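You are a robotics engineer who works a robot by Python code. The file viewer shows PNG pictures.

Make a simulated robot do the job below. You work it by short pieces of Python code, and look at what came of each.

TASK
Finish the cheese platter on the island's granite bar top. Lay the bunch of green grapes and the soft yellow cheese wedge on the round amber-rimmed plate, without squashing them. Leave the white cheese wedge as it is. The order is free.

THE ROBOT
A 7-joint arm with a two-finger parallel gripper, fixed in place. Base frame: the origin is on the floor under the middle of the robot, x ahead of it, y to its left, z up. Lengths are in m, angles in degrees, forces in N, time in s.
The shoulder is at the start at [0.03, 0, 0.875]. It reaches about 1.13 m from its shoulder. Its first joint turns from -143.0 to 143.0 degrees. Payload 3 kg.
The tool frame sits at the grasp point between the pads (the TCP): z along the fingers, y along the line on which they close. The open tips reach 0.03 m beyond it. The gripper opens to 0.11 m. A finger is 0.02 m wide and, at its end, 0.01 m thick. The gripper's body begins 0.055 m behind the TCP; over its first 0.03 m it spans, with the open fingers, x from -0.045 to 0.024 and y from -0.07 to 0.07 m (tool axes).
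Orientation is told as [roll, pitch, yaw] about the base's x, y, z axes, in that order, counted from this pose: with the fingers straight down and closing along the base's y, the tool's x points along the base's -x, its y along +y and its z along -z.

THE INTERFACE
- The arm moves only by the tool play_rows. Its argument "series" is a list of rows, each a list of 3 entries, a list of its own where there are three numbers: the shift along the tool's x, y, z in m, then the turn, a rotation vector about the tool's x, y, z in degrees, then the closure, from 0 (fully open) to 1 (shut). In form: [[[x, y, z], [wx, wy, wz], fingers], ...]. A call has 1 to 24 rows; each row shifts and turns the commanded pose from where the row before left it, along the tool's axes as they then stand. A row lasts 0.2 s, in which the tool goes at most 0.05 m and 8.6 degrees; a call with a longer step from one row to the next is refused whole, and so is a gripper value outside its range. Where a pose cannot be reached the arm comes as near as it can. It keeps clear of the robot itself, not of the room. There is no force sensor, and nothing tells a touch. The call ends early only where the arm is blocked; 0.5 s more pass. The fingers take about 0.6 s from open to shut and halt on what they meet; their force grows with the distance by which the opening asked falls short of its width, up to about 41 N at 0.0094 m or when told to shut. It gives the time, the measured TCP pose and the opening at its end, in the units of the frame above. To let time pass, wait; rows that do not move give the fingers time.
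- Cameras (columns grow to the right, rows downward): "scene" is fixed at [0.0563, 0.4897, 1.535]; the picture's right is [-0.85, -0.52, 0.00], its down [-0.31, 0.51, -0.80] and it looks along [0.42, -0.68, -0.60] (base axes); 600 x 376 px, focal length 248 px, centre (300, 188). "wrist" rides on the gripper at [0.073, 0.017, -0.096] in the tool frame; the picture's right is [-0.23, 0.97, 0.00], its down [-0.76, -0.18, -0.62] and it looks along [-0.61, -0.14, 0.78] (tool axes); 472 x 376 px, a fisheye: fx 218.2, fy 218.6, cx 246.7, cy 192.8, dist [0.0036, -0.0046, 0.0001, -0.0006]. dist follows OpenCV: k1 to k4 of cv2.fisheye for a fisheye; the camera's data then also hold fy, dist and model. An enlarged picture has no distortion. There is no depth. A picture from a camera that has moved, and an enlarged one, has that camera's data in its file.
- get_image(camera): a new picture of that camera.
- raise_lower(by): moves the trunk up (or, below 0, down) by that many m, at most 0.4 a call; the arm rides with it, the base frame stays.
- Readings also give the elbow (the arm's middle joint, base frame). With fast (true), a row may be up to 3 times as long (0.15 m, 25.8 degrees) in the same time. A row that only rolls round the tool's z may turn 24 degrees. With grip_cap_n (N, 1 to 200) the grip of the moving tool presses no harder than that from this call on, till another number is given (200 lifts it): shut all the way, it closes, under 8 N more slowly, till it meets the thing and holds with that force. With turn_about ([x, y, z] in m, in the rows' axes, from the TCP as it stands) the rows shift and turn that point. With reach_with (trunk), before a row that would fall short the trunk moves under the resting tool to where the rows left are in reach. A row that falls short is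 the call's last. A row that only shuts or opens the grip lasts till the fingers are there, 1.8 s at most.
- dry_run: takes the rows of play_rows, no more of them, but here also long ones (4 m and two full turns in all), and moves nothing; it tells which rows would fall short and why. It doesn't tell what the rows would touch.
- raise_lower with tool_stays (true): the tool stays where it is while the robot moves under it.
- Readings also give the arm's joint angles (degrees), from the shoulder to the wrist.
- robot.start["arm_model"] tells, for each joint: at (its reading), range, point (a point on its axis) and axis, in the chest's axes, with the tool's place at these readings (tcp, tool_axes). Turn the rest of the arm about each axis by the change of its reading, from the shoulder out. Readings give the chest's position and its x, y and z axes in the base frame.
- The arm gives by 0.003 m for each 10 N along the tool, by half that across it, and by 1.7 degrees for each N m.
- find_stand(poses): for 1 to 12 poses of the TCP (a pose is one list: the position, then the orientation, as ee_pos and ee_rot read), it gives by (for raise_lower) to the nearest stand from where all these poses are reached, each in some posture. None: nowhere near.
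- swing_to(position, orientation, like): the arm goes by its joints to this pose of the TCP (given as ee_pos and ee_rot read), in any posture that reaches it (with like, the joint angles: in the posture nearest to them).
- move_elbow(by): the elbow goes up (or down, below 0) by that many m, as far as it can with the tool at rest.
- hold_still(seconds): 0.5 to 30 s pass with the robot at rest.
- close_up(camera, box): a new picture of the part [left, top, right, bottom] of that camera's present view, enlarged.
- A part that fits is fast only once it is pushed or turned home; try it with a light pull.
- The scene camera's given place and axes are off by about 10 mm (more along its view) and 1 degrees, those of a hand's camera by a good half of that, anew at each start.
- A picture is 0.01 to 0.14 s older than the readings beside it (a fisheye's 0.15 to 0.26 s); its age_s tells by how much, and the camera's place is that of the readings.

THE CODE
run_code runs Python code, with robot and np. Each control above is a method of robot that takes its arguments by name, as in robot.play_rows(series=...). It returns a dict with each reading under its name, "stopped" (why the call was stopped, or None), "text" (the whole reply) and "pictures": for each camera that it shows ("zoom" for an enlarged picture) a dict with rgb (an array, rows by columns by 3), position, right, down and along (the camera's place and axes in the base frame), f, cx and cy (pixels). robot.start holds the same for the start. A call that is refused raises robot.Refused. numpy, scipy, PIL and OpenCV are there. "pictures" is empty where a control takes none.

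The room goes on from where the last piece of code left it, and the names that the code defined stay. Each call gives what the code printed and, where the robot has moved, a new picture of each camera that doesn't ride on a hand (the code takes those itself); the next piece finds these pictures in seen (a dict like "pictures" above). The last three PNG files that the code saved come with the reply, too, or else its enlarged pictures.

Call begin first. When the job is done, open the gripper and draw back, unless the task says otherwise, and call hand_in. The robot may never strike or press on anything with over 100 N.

Request:
begin()

```text
The code runs in /workdir/runs/start0.
time: 0.0
ee_pos: [0.4677, 0.1108, 1.2697]
ee_rot: [0.0, 0.0, 0.1]
grip_width: 0.1099
joint angles: [-13.0, 5.4, -0.6, 11.6, 1.3, 39.1, 13.9]
elbow: [0.2368, 0.0525, 1.4777]
trunk travel left (down, up): [-0.254, 0.236]
chest position: [-0.0002, 0.0002, 0.96]
chest axes: [[1.0, 0.0, -0.0004], [0.0, 1.0, 0.0], [0.0004, 0.0, 1.0]]
at 0 s; pictures: scene
```

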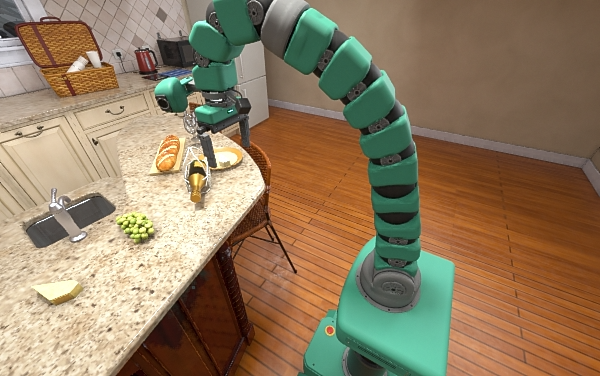

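```python
import numpy as np, cv2
from PIL import Image
print({k:(v if k!='pictures' else None) for k,v in robot.start.items()})
def save(p,name,scale=1):
    im=Image.fromarray(np.asarray(p['rgb']).astype(np.uint8))
    if scale!=1: im=im.resize((int(im.width*scale),int(im.height*scale)),Image.LANCZOS)
    im.save(name)
r=robot.get_image(camera='wrist'); pw=r['pictures']['wrist']; save(pw,'w.png',2)
print({k:v for k,v in pw.items() if k!='rgb'})
r=robot.close_up(camera='scene',box=[130,100,290,220]); z1=r['pictures']['zoom']; save(z1,'z1.png')
print({k:v for k,v in z1.items() if k!='rgb'}, z1['rgb'].shape)
r=robot.close_up(camera='scene',box=[10,190,190,320]); z2=r['pictures']['zoom']; save(z2,'z2.png')
```

```text
{'stopped': None, 'text': 'time: 0.0\nee_pos: [0.4677, 0.1108, 1.2697]\nee_rot: [0.0, 0.0, 0.1]\ngrip_width: 0.1099\njoint angles: [-13.0, 5.4, -0.6, 11.6, 1.3, 39.1, 13.9]\nelbow: [0.2368, 0.0525, 1.4777]\ntrunk travel left (down, up): [-0.254, 0.236]\nchest position: [-0.0002, 0.0002, 0.96]\nchest axes: [[1.0, 0.0, -0.0004], [0.0, 1.0, 0.0], [0.0004, 0.0, 1.0]]', 'time': 0.0, 'ee_pos': [0.4677, 0.1108, 1.2697], 'ee_rot': [0.0, 0.0, 0.1], 'grip_width': 0.1099, 'joint angles': [-13.0, 5.4, -0.6, 11.6, 1.3, 39.1, 13.9], 'elbow': [0.2368, 0.0525, 1.4777], 'trunk travel left (down, up)': [-0.254, 0.236], 'chest position': [-0.0002, 0.0002, 0.96], 'chest axes': [[1.0, 0.0, -0.0004], [0.0, 1.0, 0.0], [0.0004, 0.0, 1.0]], 'pictures': None, 'arm_model': {'at': [-12.99, 5.39, -0.59, 11.61, 1.29, 39.12, 13.9], 'range': [[-141.0, 141.0], [-24.0, 37.0], [-36.0, 36.0], [-17.0, 37.0], [-164.0, 164.0], [-39.0, 39.0], [-172.0, 172.0]], 'point': [[0.0296, 0.0, -0.0835], [0.0492, 0.0045, 0.1439], [0.0881, 0.0143, 0.2821], [0.238, 0.0546, 0.5158], [0.3001, 0.0699, 0.5489], [0.467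, 0.1113, 0.5075], [0.467, 0.1113, 0.4475]], 'axis': [[0.0004, 0.0, -1.0], [-0.6743, 2.9232, -0.0002], [1.8718, 0.4317, -0.5566], [-0.9213, 3.8916, -0.0799], [0.8619, 0.2135, 0.46], [-0.7213, 2.912, 0.0], [0.0004, 0.0001, -1.0]], 'slides': [False, False, False, False, False, False, False], 'tcp': [0.4671, 0.1113, 0.3125], 'tool_axes': [[-1.0, -0.0002, -0.0004], [-0.0002, 1.0, 0.0001], [0.0004, 0.0001, -1.0]]}}
{'position': array([0.3948, 0.1279, 1.365 ]), 'right': array([2.279e-01, 9.737e-01, 7.000e-04]), 'down': array([ 0.7621, -0.1788,  0.6222]), 'along': array([ 0.606 , -0.1413, -0.7829]), 'f': 218.2, 'cx': 246.7, 'cy': 192.8, 'fy': 218.6, 'dist': array([ 0.0036, -0.0046,  0.0001, -0.0006]), 'model': 'fisheye', 'age_s': 0.24}
{'position': array([0.0563, 0.4897, 1.535 ]), 'right': array([-0.8537, -0.5207,  0.    ]), 'down': array([-0.3137,  0.5143, -0.7982]), 'along': array([ 0.4156, -0.6814, -0.6024]), 'f': 778.0, 'cx': 582.0, 'cy': 275.7, 'age_s': 0.029} (376, 600, 3)
at 0 s; pictures: w.png, z1.png, z2.png
```

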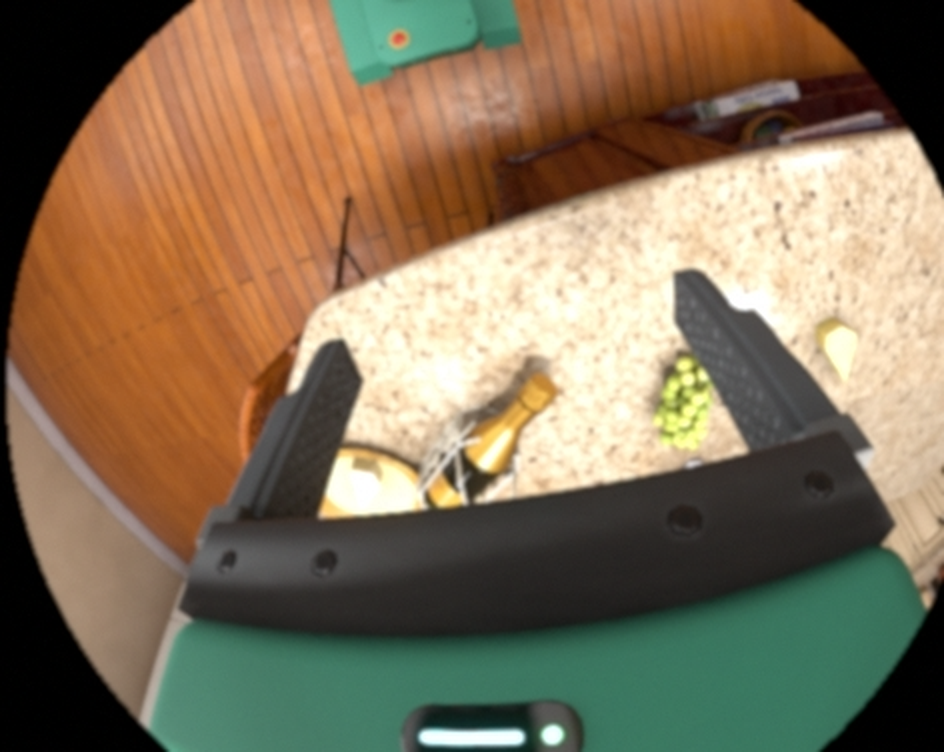

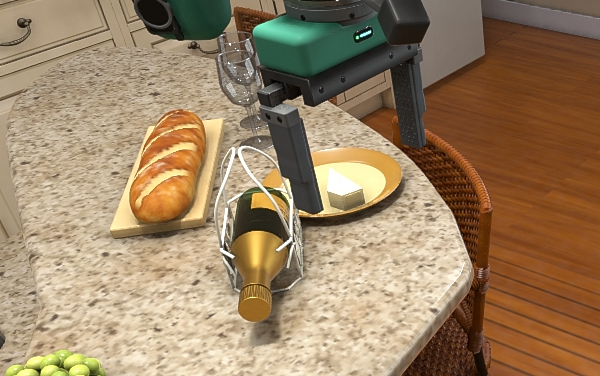

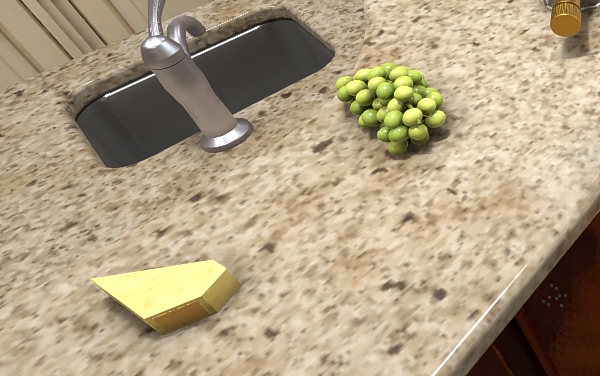

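```python
from scipy.spatial.transform import Rotation as Rot
def ray(p,u,v):
    if p.get('model')=='fisheye':
        K=np.array([[p['f'],0,p['cx']],[0,p['fy'],p['cy']],[0,0,1]])
        xd=(u-p['cx'])/p['f']; yd=(v-p['cy'])/p['fy']; td=np.hypot(xd,yd); k=p['dist']
        t=td
        for _ in range(20): t=td/(1+k[0]*t**2+k[1]*t**4+k[2]*t**6+k[3]*t**8)
        d=np.array([np.sin(t)*xd/max(td,1e-9),np.sin(t)*yd/max(td,1e-9),np.cos(t)])
    else:
        d=np.array([(u-p['cx'])/p['f'],(v-p['cy'])/p.get('fy',p['f']),1.0])
    w=d[0]*np.array(p['right'])+d[1]*np.array(p['down'])+d[2]*np.array(p['along'])
    return np.array(p['position']), w/np.linalg.norm(w)
def proj(p,X):
    X=np.asarray(X,float)-np.array(p['position'])
    c=np.array([X@np.array(p['right']),X@np.array(p['down']),X@np.array(p['along'])])
    if p.get('model')=='fisheye':
        r=np.hypot(c[0],c[1]); t=np.arctan2(r,c[2]); k=p['dist']
        td=t*(1+k[0]*t**2+k[1]*t**4+k[2]*t**6+k[3]*t**8)
        return np.array([p['cx']+p['f']*td*c[0]/r, p['cy']+p['fy']*td*c[1]/r])
    return np.array([p['cx']+p['f']*c[0]/c[2], p['cy']+p.get('fy',p['f'])*c[1]/c[2]])
def tri(*obs):
    A=np.zeros((3,3)); b=np.zeros(3); rs=[ray(*o) for o in obs]
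    for o,d in rs:
        M=np.eye(3)-np.outer(d,d); A+=M; b+=M@o
    X=np.linalg.solve(A,b)
    return X.round(4), [round(float(np.linalg.norm(np.cross(X-o,d))),4) for o,d in rs]
def onz(p,u,v,z):
    o,d=ray(p,u,v); return (o+d*(z-o[2])/d[2]).round(4)
ps=robot.start['pictures']['scene']
print('grapes',tri((z2,392,103),(pw,683/2,403/2)))
print('cheese tip',tri((z2,91,279),(pw,845/2,381/2)))
print('cheese',tri((z2,170,290),(pw,838/2,347/2)))
print('cork',tri((z1,255,305),(pw,541/2,388/2)))
print('white cheese',tri((z1,345,188),(pw,367/2,477/2)))
print('corner',tri((z1,470,275),(pw,316/2,312/2)))
```

```text
grapes (array([0.7861, 0.2872, 0.9685]), [0.0008, 0.0008])
cheese tip (array([0.787 , 0.5417, 0.9871]), [0.0041, 0.0041])
cheese (array([0.7267, 0.5123, 0.9813]), [0.0045, 0.0045])
cork (array([0.6993, 0.1127, 0.9971]), [0.004, 0.004])
white cheese (array([ 0.8561, -0.174 ,  0.9503]), [0.0091, 0.0091])
corner (array([ 0.5709, -0.1067,  0.9542]), [0.0114, 0.0114])
at 0 s; pictures: none, as the robot has not moved
```

```python
R0=np.diag([-1.,1,-1])
def Rof(rpy): return Rot.from_euler('xyz',rpy,degrees=True).as_matrix()@R0
def rpyof(R): return Rot.from_matrix(R@R0.T).as_euler('xyz',degrees=True)
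S={'last':robot.start,'g':0.0}
def upd(r):
    if 'ee_pos' in r: S['last']=r
    return r
def pose(): return np.array(S['last']['ee_pos']), Rof(S['last']['ee_rot'])
def mkrows(p0,Ra,p1,Rb,g,step=0.04,astep=7.0,n=None,ease=False):
    rv=Rot.from_matrix(Ra.T@Rb).as_rotvec(degrees=True)
    if n is None: n=max(1,int(np.ceil(max(np.linalg.norm(p1-p0)/step,np.linalg.norm(rv)/astep))))
    s=np.linspace(0,1,n+1)
    if ease: s=0.5-0.5*np.cos(np.pi*s)
    rows=[]; R=Ra.copy()
    for i in range(n):
        ds=s[i+1]-s[i]
        rows.append([[float(x) for x in R.T@((p1-p0)*ds)],[float(x) for x in rv*ds],float(g)])
        R=R@Rot.from_rotvec(rv*ds,degrees=True).as_matrix()
    return rows
def show(r):
    print('t',r.get('time'),'pos',r.get('ee_pos'),'rot',r.get('ee_rot'),'w',r.get('grip_width'),'q',r.get('joint angles'),'elbow',r.get('elbow'),'trunk',r.get('trunk travel left (down, up)'),'stopped',r.get('stopped'))
def move(p,rpy=None,g=None,step=0.04,astep=7.0,n=None,ease=False,**kw):
    p0,Ra=pose(); Rb=Ra if rpy is None else Rof(rpy)
    if g is None: g=S['g']
    S['g']=g
    rows=mkrows(p0,Ra,np.array(p,float),Rb,g,step,astep,n,ease)
    for i in range(0,len(rows),24):
        r=upd(robot.play_rows(series=rows[i:i+24],**kw))
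        if r['stopped']: print(r['text']); break
    show(r); return r
def dry(p,rpy=None,frm=None):
    p0,Ra=pose(); Rb=Ra if rpy is None else Rof(rpy)
    rows=mkrows(p0,Ra,np.array(p,float),Rb,S['g'],n=12)
    r=robot.dry_run(series=rows); print(r['text']); return r
for P in ([0.786,0.287,0.965,0,0,0],[0.74,0.52,0.965,0,0,0],[0.86,-0.17,0.97,0,0,0],[0.9,-0.2,0.97,0,0,0],[0.9,-0.2,1.2,0,0,0],[0.786,0.287,1.2,0,0,0],[0.74,0.52,1.2,0,0,0]):
    print(P,robot.find_stand(poses=[P])['text'])
dry([0.76,0.3,1.2],[0,0,0])
```

```text
[0.786, 0.287, 0.965, 0, 0, 0] by: None
[0.74, 0.52, 0.965, 0, 0, 0] by: None
[0.86, -0.17, 0.97, 0, 0, 0] by: None
[0.9, -0.2, 0.97, 0, 0, 0] by: None
[0.9, -0.2, 1.2, 0, 0, 0] by: None
[0.786, 0.287, 1.2, 0, 0, 0] by: None
[0.74, 0.52, 1.2, 0, 0, 0] by: None
would fall short: row 1, 2, 3, 4, 5, 6, 7, 8, 9, 10, 11, 12 (row 1: joint 6 at its end (1 is at the shoulder); short by 0.006 m and 0.0 degrees; no clear posture reaches the last pose from here; with reach_with the robot looks for a place from which the rows are in reach)
at 0 s; pictures: scene
```

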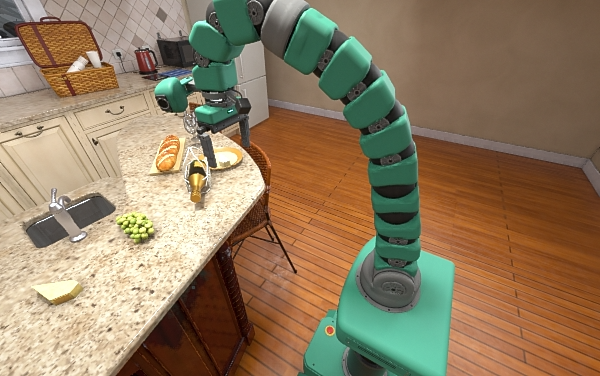

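```python
def Rlean(az,lean,spin=0):
    # fingers lean outward (along azimuth az) by lean deg from vertical; spin about the tool's z (ccw from above)
    return Rot.from_euler('z',az,degrees=True).as_matrix()@Rot.from_euler('y',-lean,degrees=True).as_matrix()@Rot.from_euler('z',spin,degrees=True).as_matrix()@R0
import time
t=time.time()
for name,P in (('grapes',[0.786,0.287,0.965]),('cheese',[0.74,0.52,0.965]),('plate',[0.86,-0.17,0.97]),('plate far',[0.93,-0.2,0.97])):
    az=np.degrees(np.arctan2(P[1],P[0]-0.03))
    out=[]
    for lean in (5,10,15,20,25,30,40,50):
        r=robot.find_stand(poses=[list(P)+[float(x) for x in rpyof(Rlean(az,lean))]])
        out.append((lean,r.get('by')))
    print(name,round(np.hypot(P[0]-.03,P[1]),3),out,time.time()-t)
```

```text
grapes 0.809 [(5, None), (10, 0.2), (15, 0.2), (20, 0.2), (25, 0.1), (30, 0.1), (40, 0.0), (50, 0.0)] 1.0951800346374512
cheese 0.88 [(5, None), (10, None), (15, None), (20, None), (25, None), (30, 0.2), (40, 0.2), (50, 0.1)] 2.2251527309417725
plate 0.847 [(5, None), (10, None), (15, None), (20, 0.2), (25, 0.2), (30, 0.2), (40, 0.1), (50, 0.0)] 3.3003060817718506
plate far 0.922 [(5, None), (10, None), (15, None), (20, None), (25, None), (30, None), (40, 0.2), (50, 0.2)] 4.365838289260864
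at 0 s; pictures: scene
```

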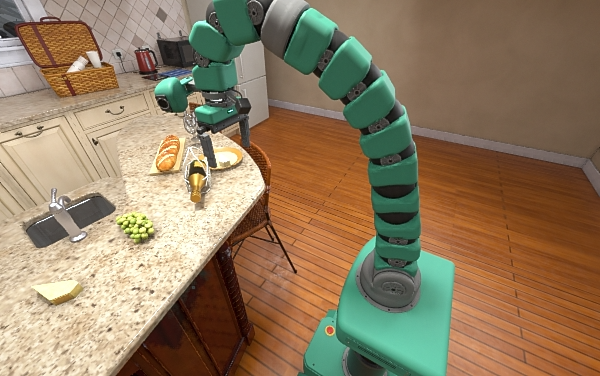

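```python
r=robot.close_up(camera='scene',box=[140,30,300,180]); z=r['pictures']['zoom']; save(z,'z1.png',1.5)
r=upd(robot.raise_lower(by=0.23)); show(r)
r=robot.close_up(camera='scene',box=[170,125,260,205]); zp=r['pictures']['zoom']; save(zp,'z2.png',1.5)
r=robot.get_image(camera='wrist'); pw2=r['pictures']['wrist']; save(pw2,'w.png',2)
```

```text
t 3.3 pos [0.4677, 0.1121, 1.4995] rot [0.0, 0.0, 0.1] w 0.1099 q [-12.7, 5.4, -0.7, 11.5, 1.6, 39.3, 13.8] elbow [0.2368, 0.0557, 1.702] trunk [-0.484, 0.006] stopped None
at 3 s; pictures: scene, z1.png, z2.png, w.png
```

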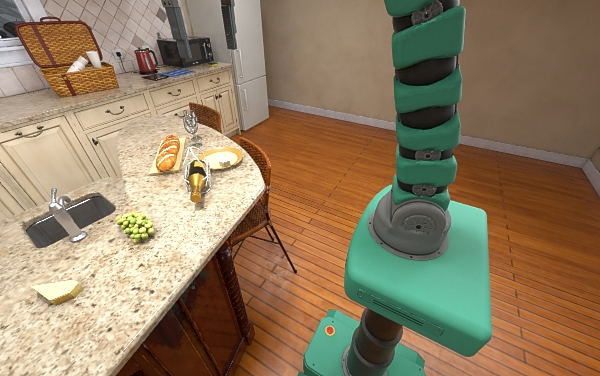

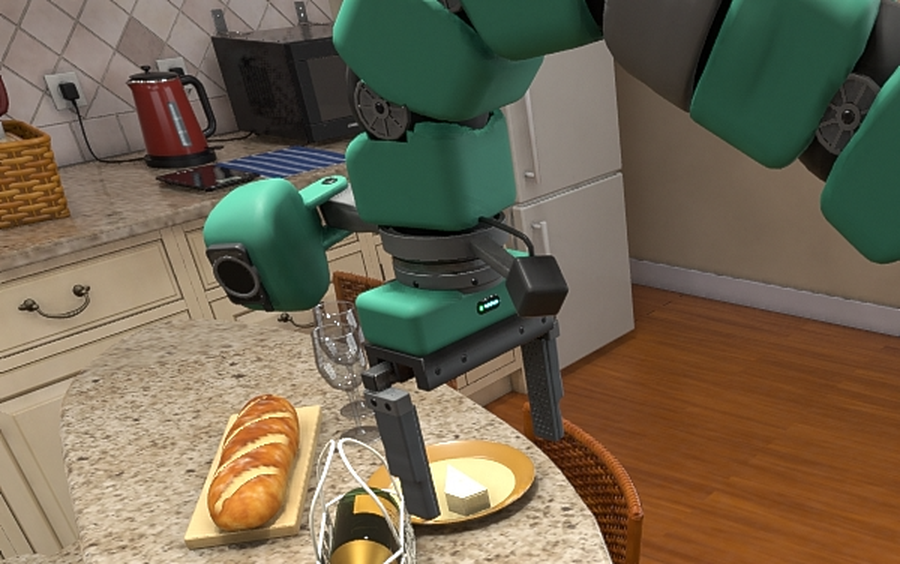

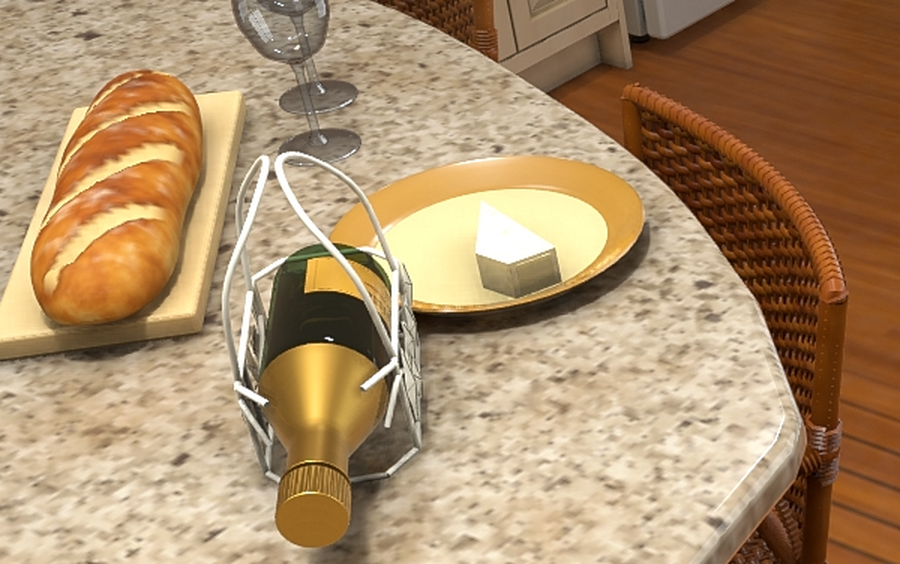

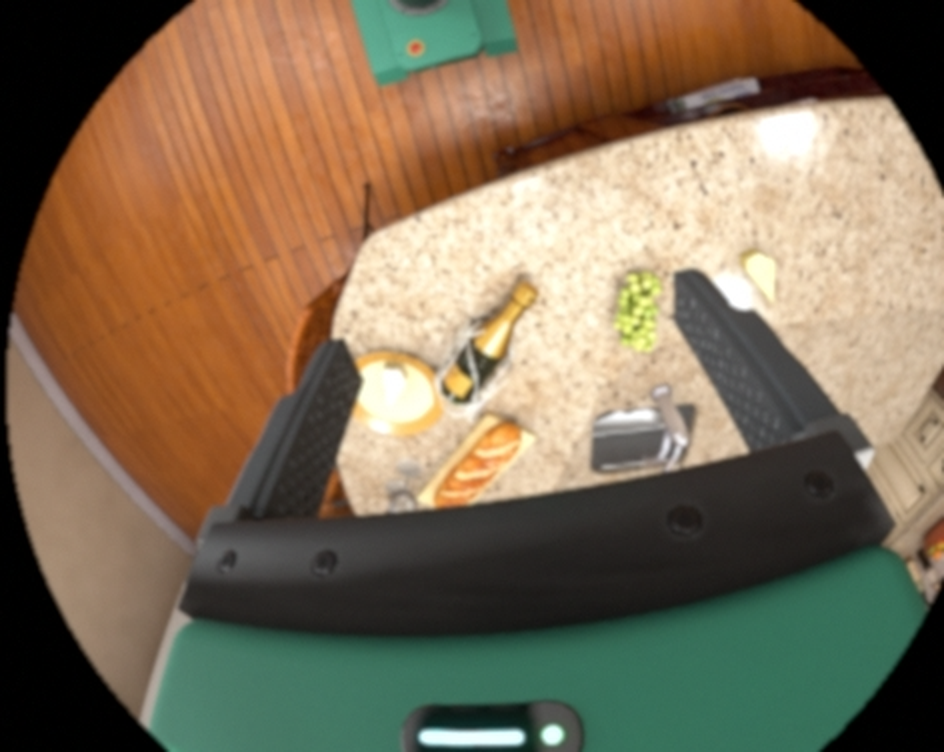

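```python
def L(az,lean,spin=0): return [float(x) for x in rpyof(Rlean(az,lean,spin))]
def polar(r,az,z): return [0.03+r*np.cos(np.radians(az)),r*np.sin(np.radians(az)),z]
print(tri((zp,520/1.5,262/1.5),(pw2,395/2,372/2),(pw,367/2,465/2)))
print('handle',tri((zp,290/1.5,153/1.5),(pw2,467/2,345/2)))
dry(polar(0.68,-13,1.30),L(-13,20))
dry(polar(0.72,-13,1.20),L(-13,20))
dry(polar(0.72,-13,1.20),L(-13,30))
dry(polar(0.8,-13,1.20),L(-13,35))
```

```text
(array([ 0.8169, -0.1513,  0.9634]), [0.0155, 0.0055, 0.0102])
handle (array([0.6794, 0.055 , 1.1702]), [0.0281, 0.0281])
every row is in reach
every row is in reach
every row is in reach
every row is in reach
at 3 s; pictures: scene
```

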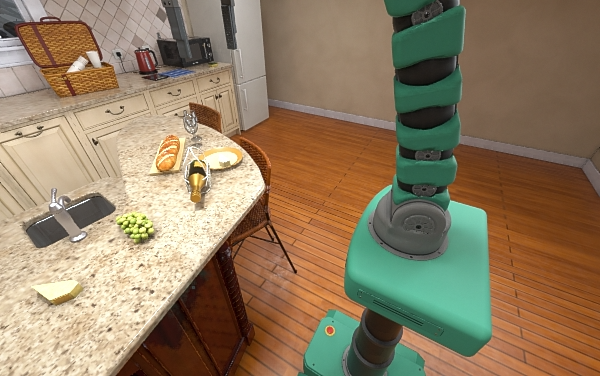

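```python
V={}
def wv(name,box=None):
    r=robot.get_image(camera='wrist'); p=r['pictures']['wrist']; V[name]=p; save(p,name+'.png',2)
    if box is not None:
        r=robot.close_up(camera='wrist',box=box); z=r['pictures']['zoom']; V[name+'z']=z; save(z,name+'z.png',1.5)
    return p
V['w0']=pw; V['w1']=pw2
move(polar(0.72,-13,1.28),L(-13,22))
robot.hold_still(seconds=0.5)
wv('a',[160,130,320,260])
```

```text
t 6.6 pos [0.7309, -0.1615, 1.2804] rot [-0.1, -22.1, -12.9] w 0.1099 q [3.2, 14.2, 6.9, 12.6, -10.7, 21.4, 1.2] elbow [0.4115, -0.0917, 1.5534] trunk [-0.484, 0.006] stopped None
at 7 s; pictures: scene, a.png, az.png
```

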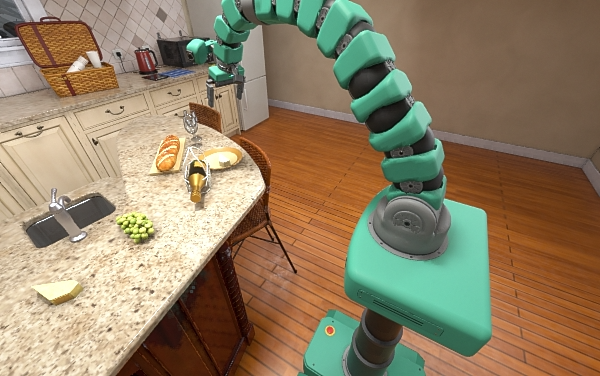

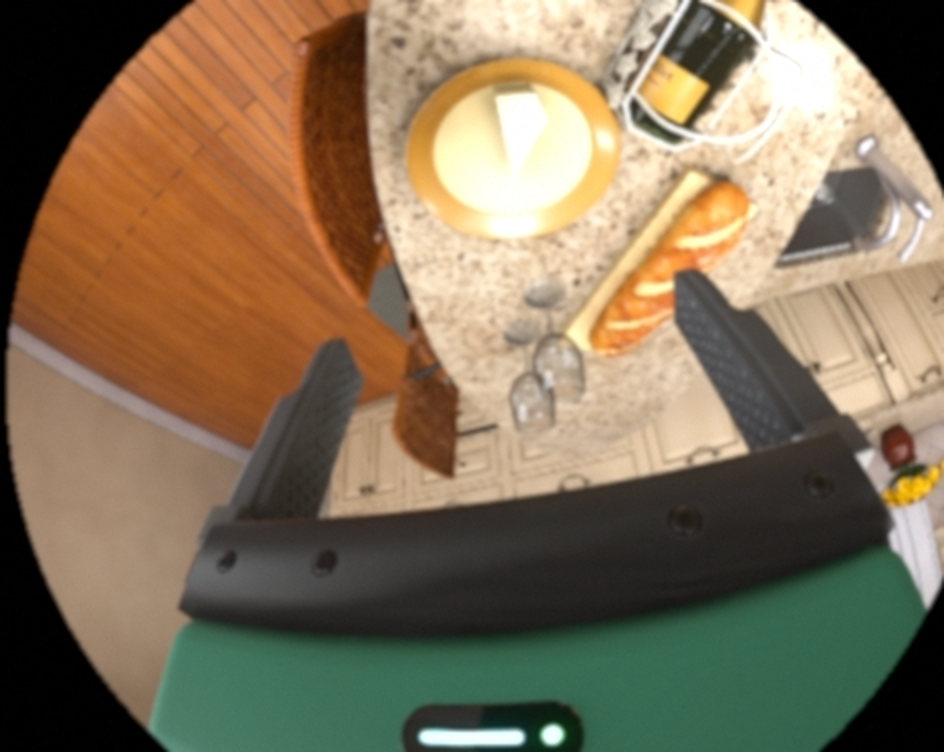

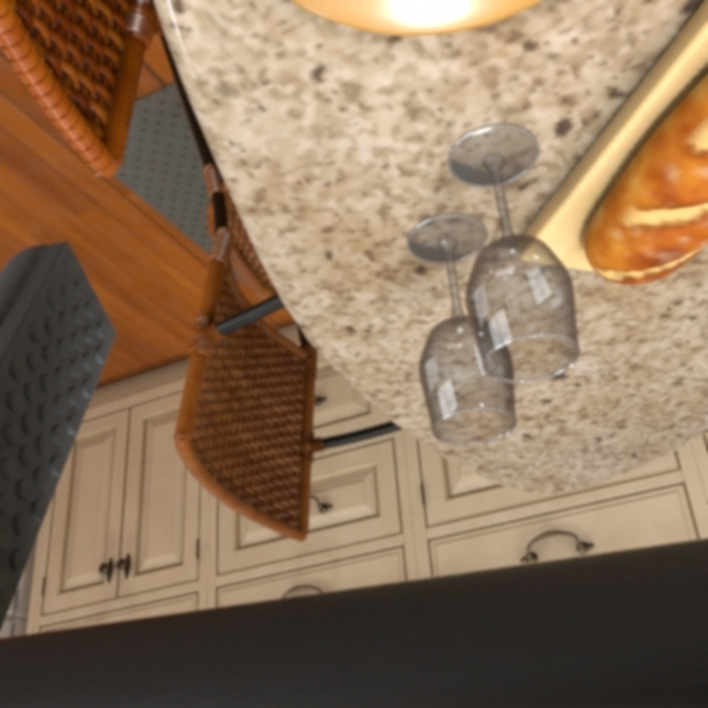

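```python
def cu(name,box,cam='wrist',sc=1.5):
    r=robot.close_up(camera=cam,box=[int(b) for b in box]); z=r['pictures']['zoom']; V[name]=z; save(z,name+'.png',sc); return z
def cuat(name,X,half,sc=1.5,cam='wrist'):
    p=robot.get_image(camera=cam)['pictures'][cam]; V[name+'_full']=p
    u,v=proj(p,X); H,W=p['rgb'].shape[:2]
    b=[max(0,u-half),max(0,v-half),min(W,u+half),min(H,v+half)]
    return cu(name,b,cam,sc)
cu('a1',[192,15,322,130],sc=2)
cu('a2',[280,0,420,110],sc=2)
move(polar(0.76,-22,1.20),L(-13,22))
robot.hold_still(seconds=0.5)
cuat('b1',[0.87,-0.2,0.95],85,sc=2)
print({k:v for k,v in V['b1'].items() if k!='rgb'},V['b1']['rgb'].shape)
```

```text
t 8.9 pos [0.735, -0.2877, 1.2001] rot [-0.2, -21.9, -13.0] w 0.1099 q [6.4, 17.8, 12.2, 10.4, -9.5, 20.4, -13.0] elbow [0.4364, -0.1752, 1.4838] trunk [-0.484, 0.006] stopped None
{'position': array([ 0.6372, -0.2464,  1.2633]), 'right': array([0.4251, 0.9012, 0.0839]), 'down': array([ 0.4203, -0.2786,  0.8636]), 'along': array([ 0.8016, -0.3319, -0.4973]), 'f': 209.2, 'cx': 23.2, 'cy': 448.4, 'age_s': 0.248} (472, 472, 3)
at 9 s; pictures: scene, a1.png, a2.png, b1.png
```

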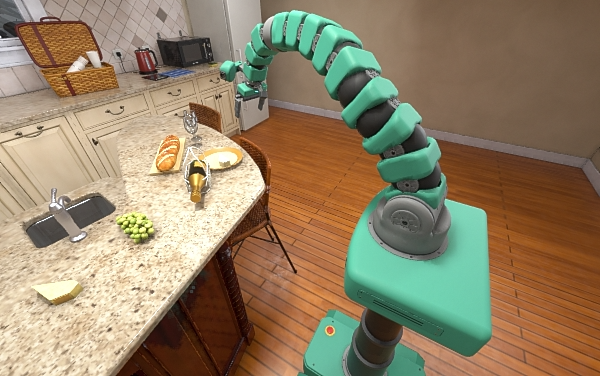

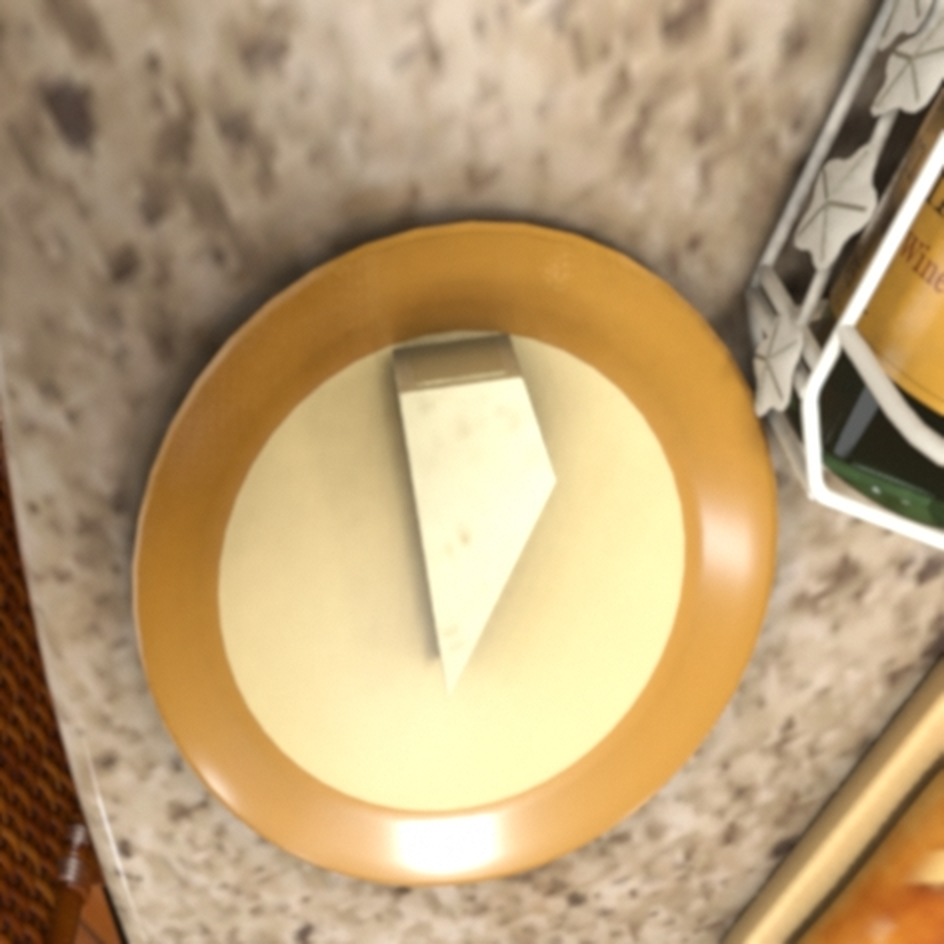

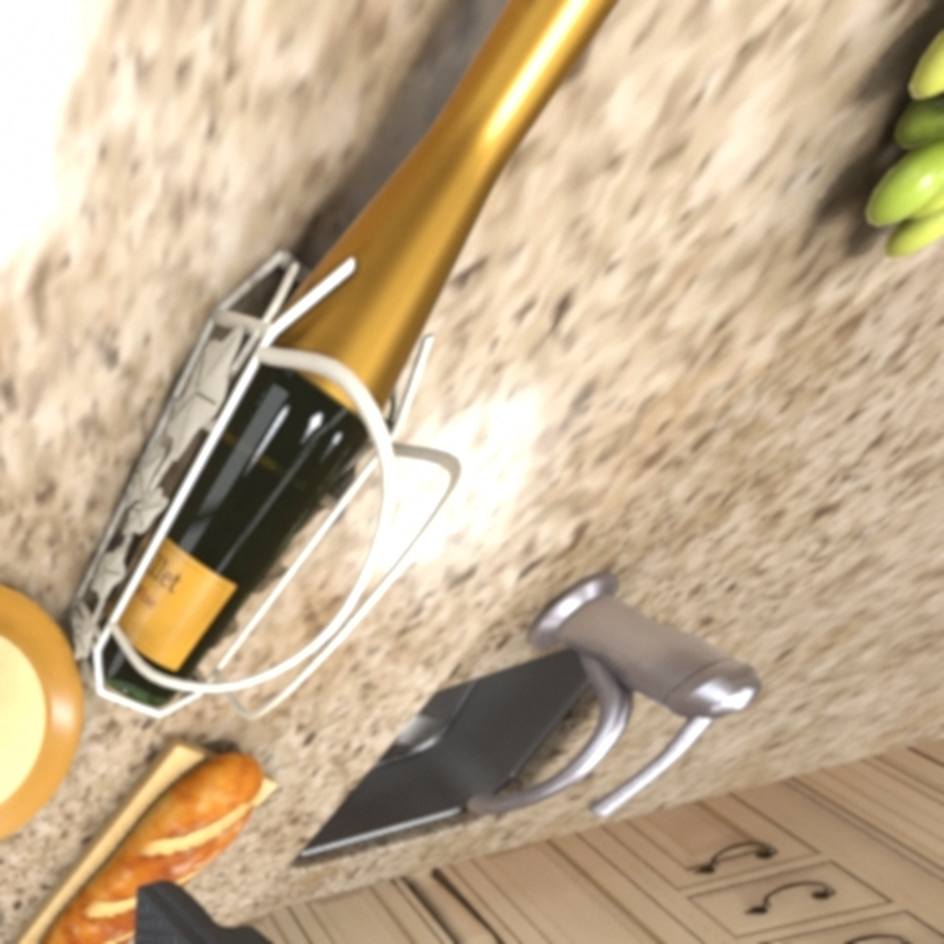

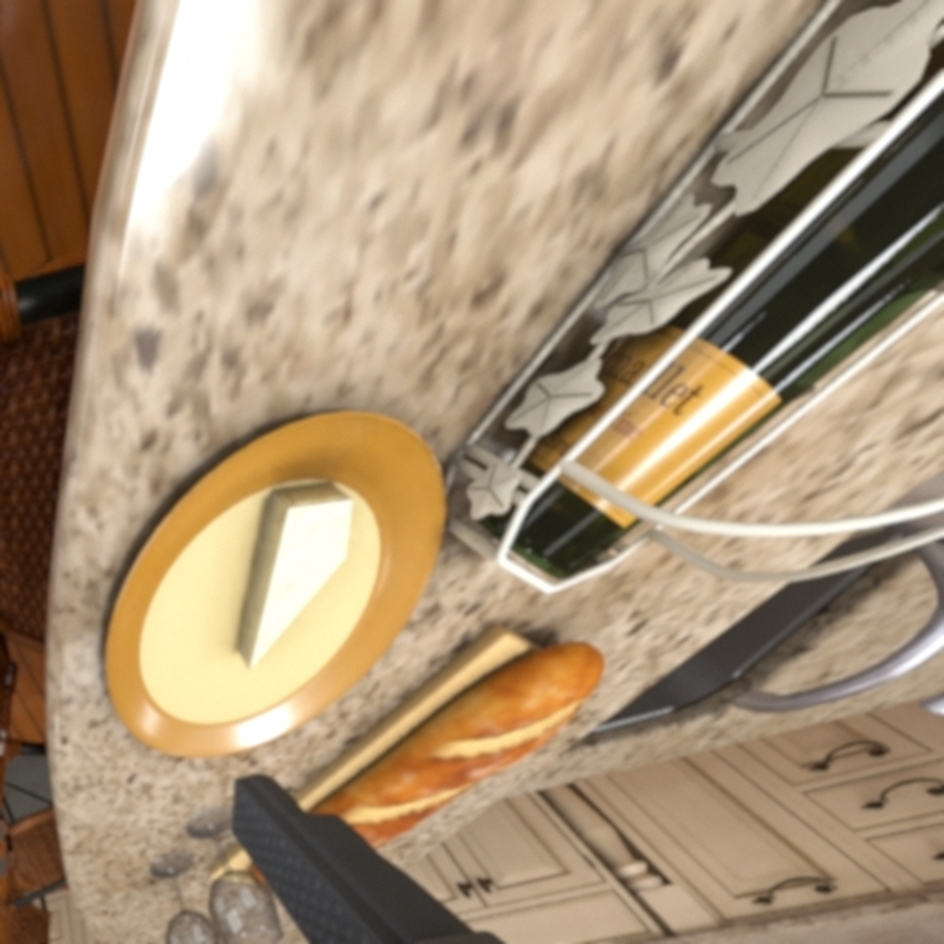

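```python
a1=V['a1']; b1=V['b1']
def T(*o,sc=2): return tri(*[(p,(u+.5)/sc-.5,(v+.5)/sc-.5) for p,u,v in o])
print('tip top',T((a1,449,695),(b1,251,668)))
print('tip bot',T((a1,438,657),(b1,238,652)))
print('near-right top',T((a1,401,392),(b1,290,505)))
print('near-left top',T((a1,522,377),(b1,354,500)))
print('mid top',T((a1,556,481),(b1,346,555)))
print('near-right bot',T((a1,392,350),(b1,270,489)))
print('near-left bot',T((a1,507,334),(b1,331,483)))
print('dark spot',T((a1,70,112),(b1,147,346)))
print('basket corner',T((a1,817,495),(b1,502,560)))
print('basket bottom corner',T((a1,765,265),(b1,472,442)))
print('basket handle root',T((a1,848,330),(b1,567,467)))
def projN(p,X):
    X=X-np.array(p['position'])
    c=np.stack([X@np.array(p['right']),X@np.array(p['down']),X@np.array(p['along'])],-1)
    if p.get('model')=='fisheye':
        r=np.hypot(c[...,0],c[...,1]); t=np.arctan2(r,c[...,2]); k=p['dist']
        td=t*(1+k[0]*t**2+k[1]*t**4+k[2]*t**6+k[3]*t**8)
        return p['cx']+p['f']*td*c[...,0]/r, p['cy']+p['fy']*td*c[...,1]/r
    return p['cx']+p['f']*c[...,0]/c[...,2], p['cy']+p.get('fy',p['f'])*c[...,1]/c[...,2]
def top(p,c,z,half=0.15,N=900,grid=0.02):
    # picture: up=+x, left=+y
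    s=(np.arange(N)-(N-1)/2)*(2*half/N)
    Y,X=np.meshgrid(c[1]-s,c[0]-s)
    u,v=projN(p,np.stack([X,Y,np.full_like(X,z)],-1))
    im=cv2.remap(np.ascontiguousarray(p['rgb']).astype(np.uint8),u.astype(np.float32),v.astype(np.float32),cv2.INTER_CUBIC)
    f=lambda x,y:(int(round((c[1]-y)*N/(2*half)+(N-1)/2)),int(round((c[0]-x)*N/(2*half)+(N-1)/2)))
    if grid:
        ov=im.copy()
        for x in np.arange(np.ceil((c[0]-half)/grid)*grid,c[0]+half,grid):
            cv2.line(ov,(0,f(x,0)[1]),(N,f(x,0)[1]),(0,0,255),1); cv2.putText(im,'%.2f'%x,(2,f(x,0)[1]-2),0,0.45,(0,0,200),1); cv2.putText(ov,'%.2f'%x,(2,f(x,0)[1]-2),0,0.45,(0,0,200),1)
        for y in np.arange(np.ceil((c[1]-half)/grid)*grid,c[1]+half,grid):
            cv2.line(ov,(f(0,y)[0],0),(f(0,y)[0],N),(0,0,255),1); cv2.putText(im,'%.2f'%y,(f(0,y)[0]+2,12),0,0.45,(0,0,200),1); cv2.putText(ov,'%.2f'%y,(f(0,y)[0]+2,12),0,0.45,(0,0,200),1)
        im=cv2.addWeighted(im,0.7,ov,0.3,0)
    return im,f
```

```text
tip top (array([ 0.8523, -0.1744,  1.0063]), [0.0001, 0.0001])
tip bot (array([ 0.8533, -0.176 ,  0.9842]), [0.0005, 0.0005])
near-right top (array([ 0.7714, -0.1537,  1.0057]), [0.0002, 0.0002])
near-left top (array([ 0.7825, -0.1252,  1.0072]), [0.0004, 0.0004])
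mid top (array([ 0.8092, -0.1248,  1.0057]), [0.0004, 0.0004])
near-right bot (array([ 0.7726, -0.1543,  0.9796]), [0.0, 0.0])
near-left bot (array([ 0.7828, -0.1258,  0.9823]), [0.0005, 0.0005])
dark spot (array([ 0.6998, -0.2015,  0.9744]), [0.0001, 0.0001])
basket corner (array([ 0.8283, -0.066 ,  1.0354]), [0.0001, 0.0001])
basket bottom corner (array([ 0.7994, -0.0611,  0.9808]), [0.0, 0.0])
basket handle root (array([ 0.7962, -0.0551,  1.0352]), [0.0008, 0.0008])
at 9 s; pictures: none, as the robot has not moved
```

```python
im,f=top(a1,[0.84,-0.16],0.982,0.15); Image.fromarray(im).save('top.png')
move(polar(0.72,-13,1.28),L(-13,22))
move(polar(0.72,5,1.28),L(5,22))
move(polar(0.74,21,1.24),L(21,15))
robot.hold_still(seconds=0.5)
cuat('g1',[0.76,0.29,0.99],55,sc=2)
save(V['g1_full'],'w.png',2)
```

```text
t 10.7 pos [0.7314, -0.1601, 1.2823] rot [0.0, -22.2, -13.2] w 0.1099 q [3.3, 14.2, 6.7, 12.6, -10.5, 21.4, 1.5] elbow [0.416, -0.0925, 1.5541] trunk [-0.484, 0.006] stopped None
t 13.1 pos [0.7444, 0.0627, 1.2803] rot [0.3, -21.7, 5.1] w 0.1099 q [-7.8, 14.2, 2.1, 12.8, -2.8, 21.4, -0.2] elbow [0.4249, 0.0314, 1.5587] trunk [-0.484, 0.006] stopped None
t 15.0 pos [0.7233, 0.2632, 1.2377] rot [-0.1, -15.1, 20.7] w 0.1099 q [-16.6, 18.0, -2.9, 8.6, 3.2, 25.5, 0.7] elbow [0.4421, 0.1579, 1.5126] trunk [-0.484, 0.006] stopped None
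at 15 s; pictures: scene, top.png, g1.png, w.png
```

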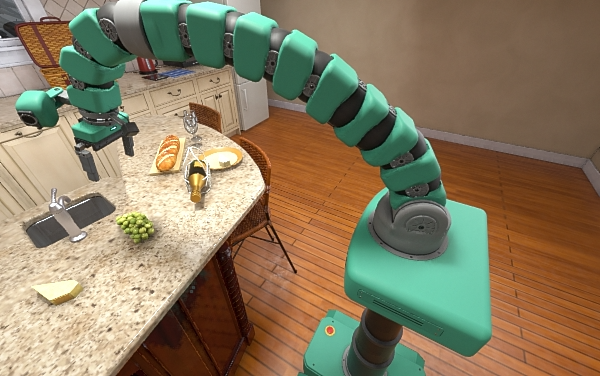

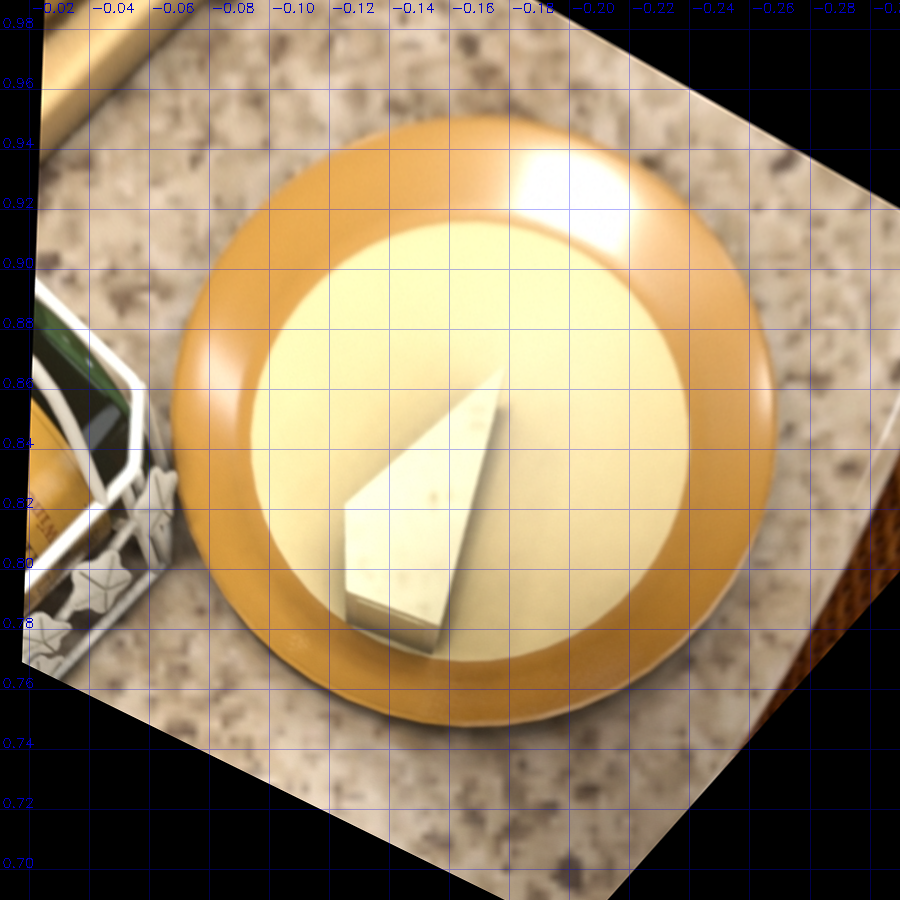

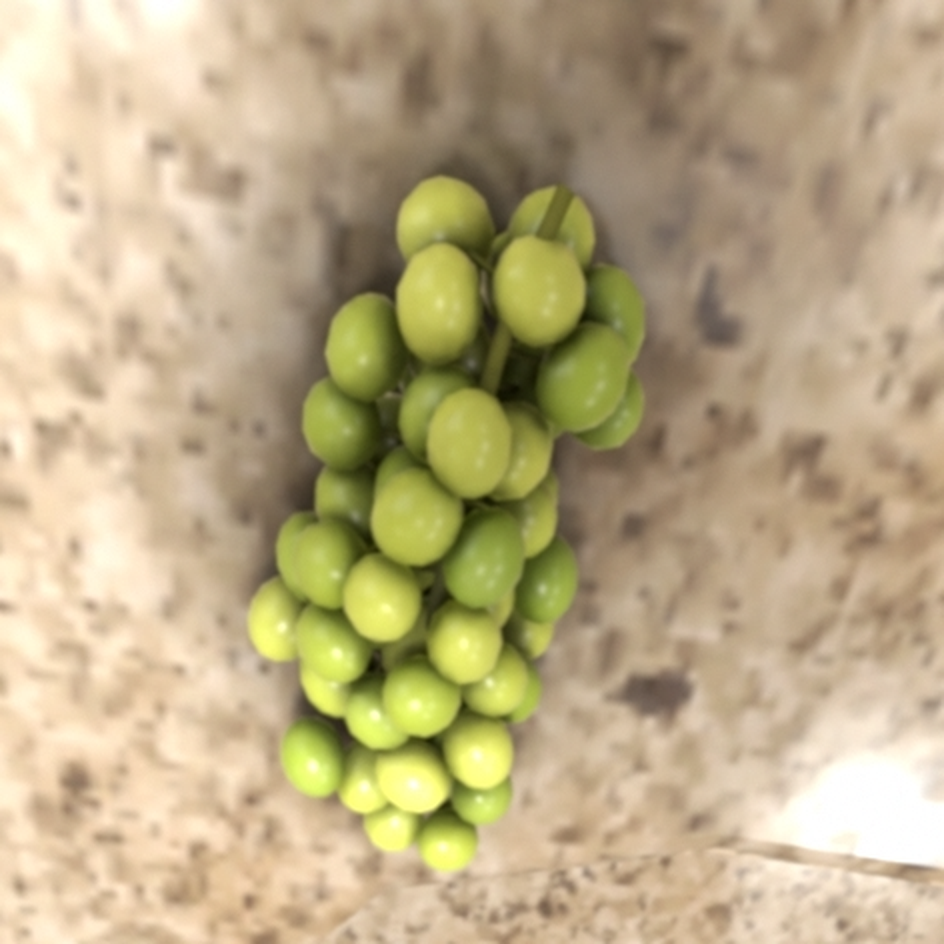

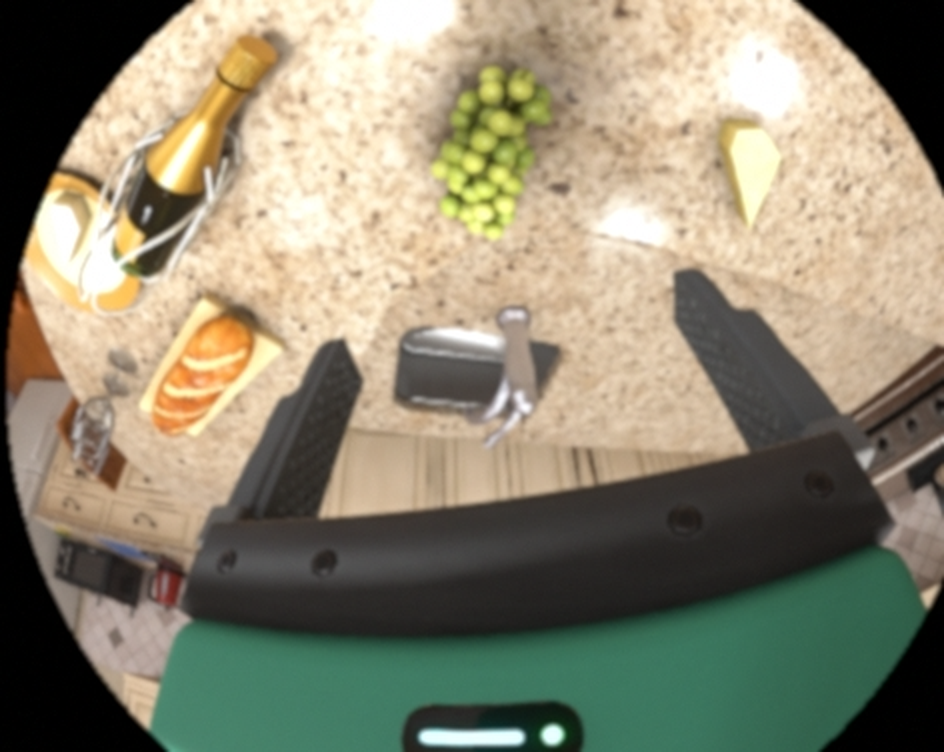

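```python
cuat('c1',[0.72,0.51,0.99],40,sc=2)
move(polar(0.80,35,1.17),L(35,28))
robot.hold_still(seconds=0.5)
cuat('c2',[0.72,0.51,0.99],45,sc=2)
cuat('g2',[0.76,0.29,0.99],50,sc=2)
```

```text
t 17.2 pos [0.6858, 0.4618, 1.1704] rot [0.0, -27.9, 35.0] w 0.1099 q [-23.4, 19.6, -8.5, 10.4, 8.1, 17.0, 1.7] elbow [0.4077, 0.2637, 1.459] trunk [-0.484, 0.006] stopped None
at 18 s; pictures: scene, c1.png, c2.png, g2.png
```

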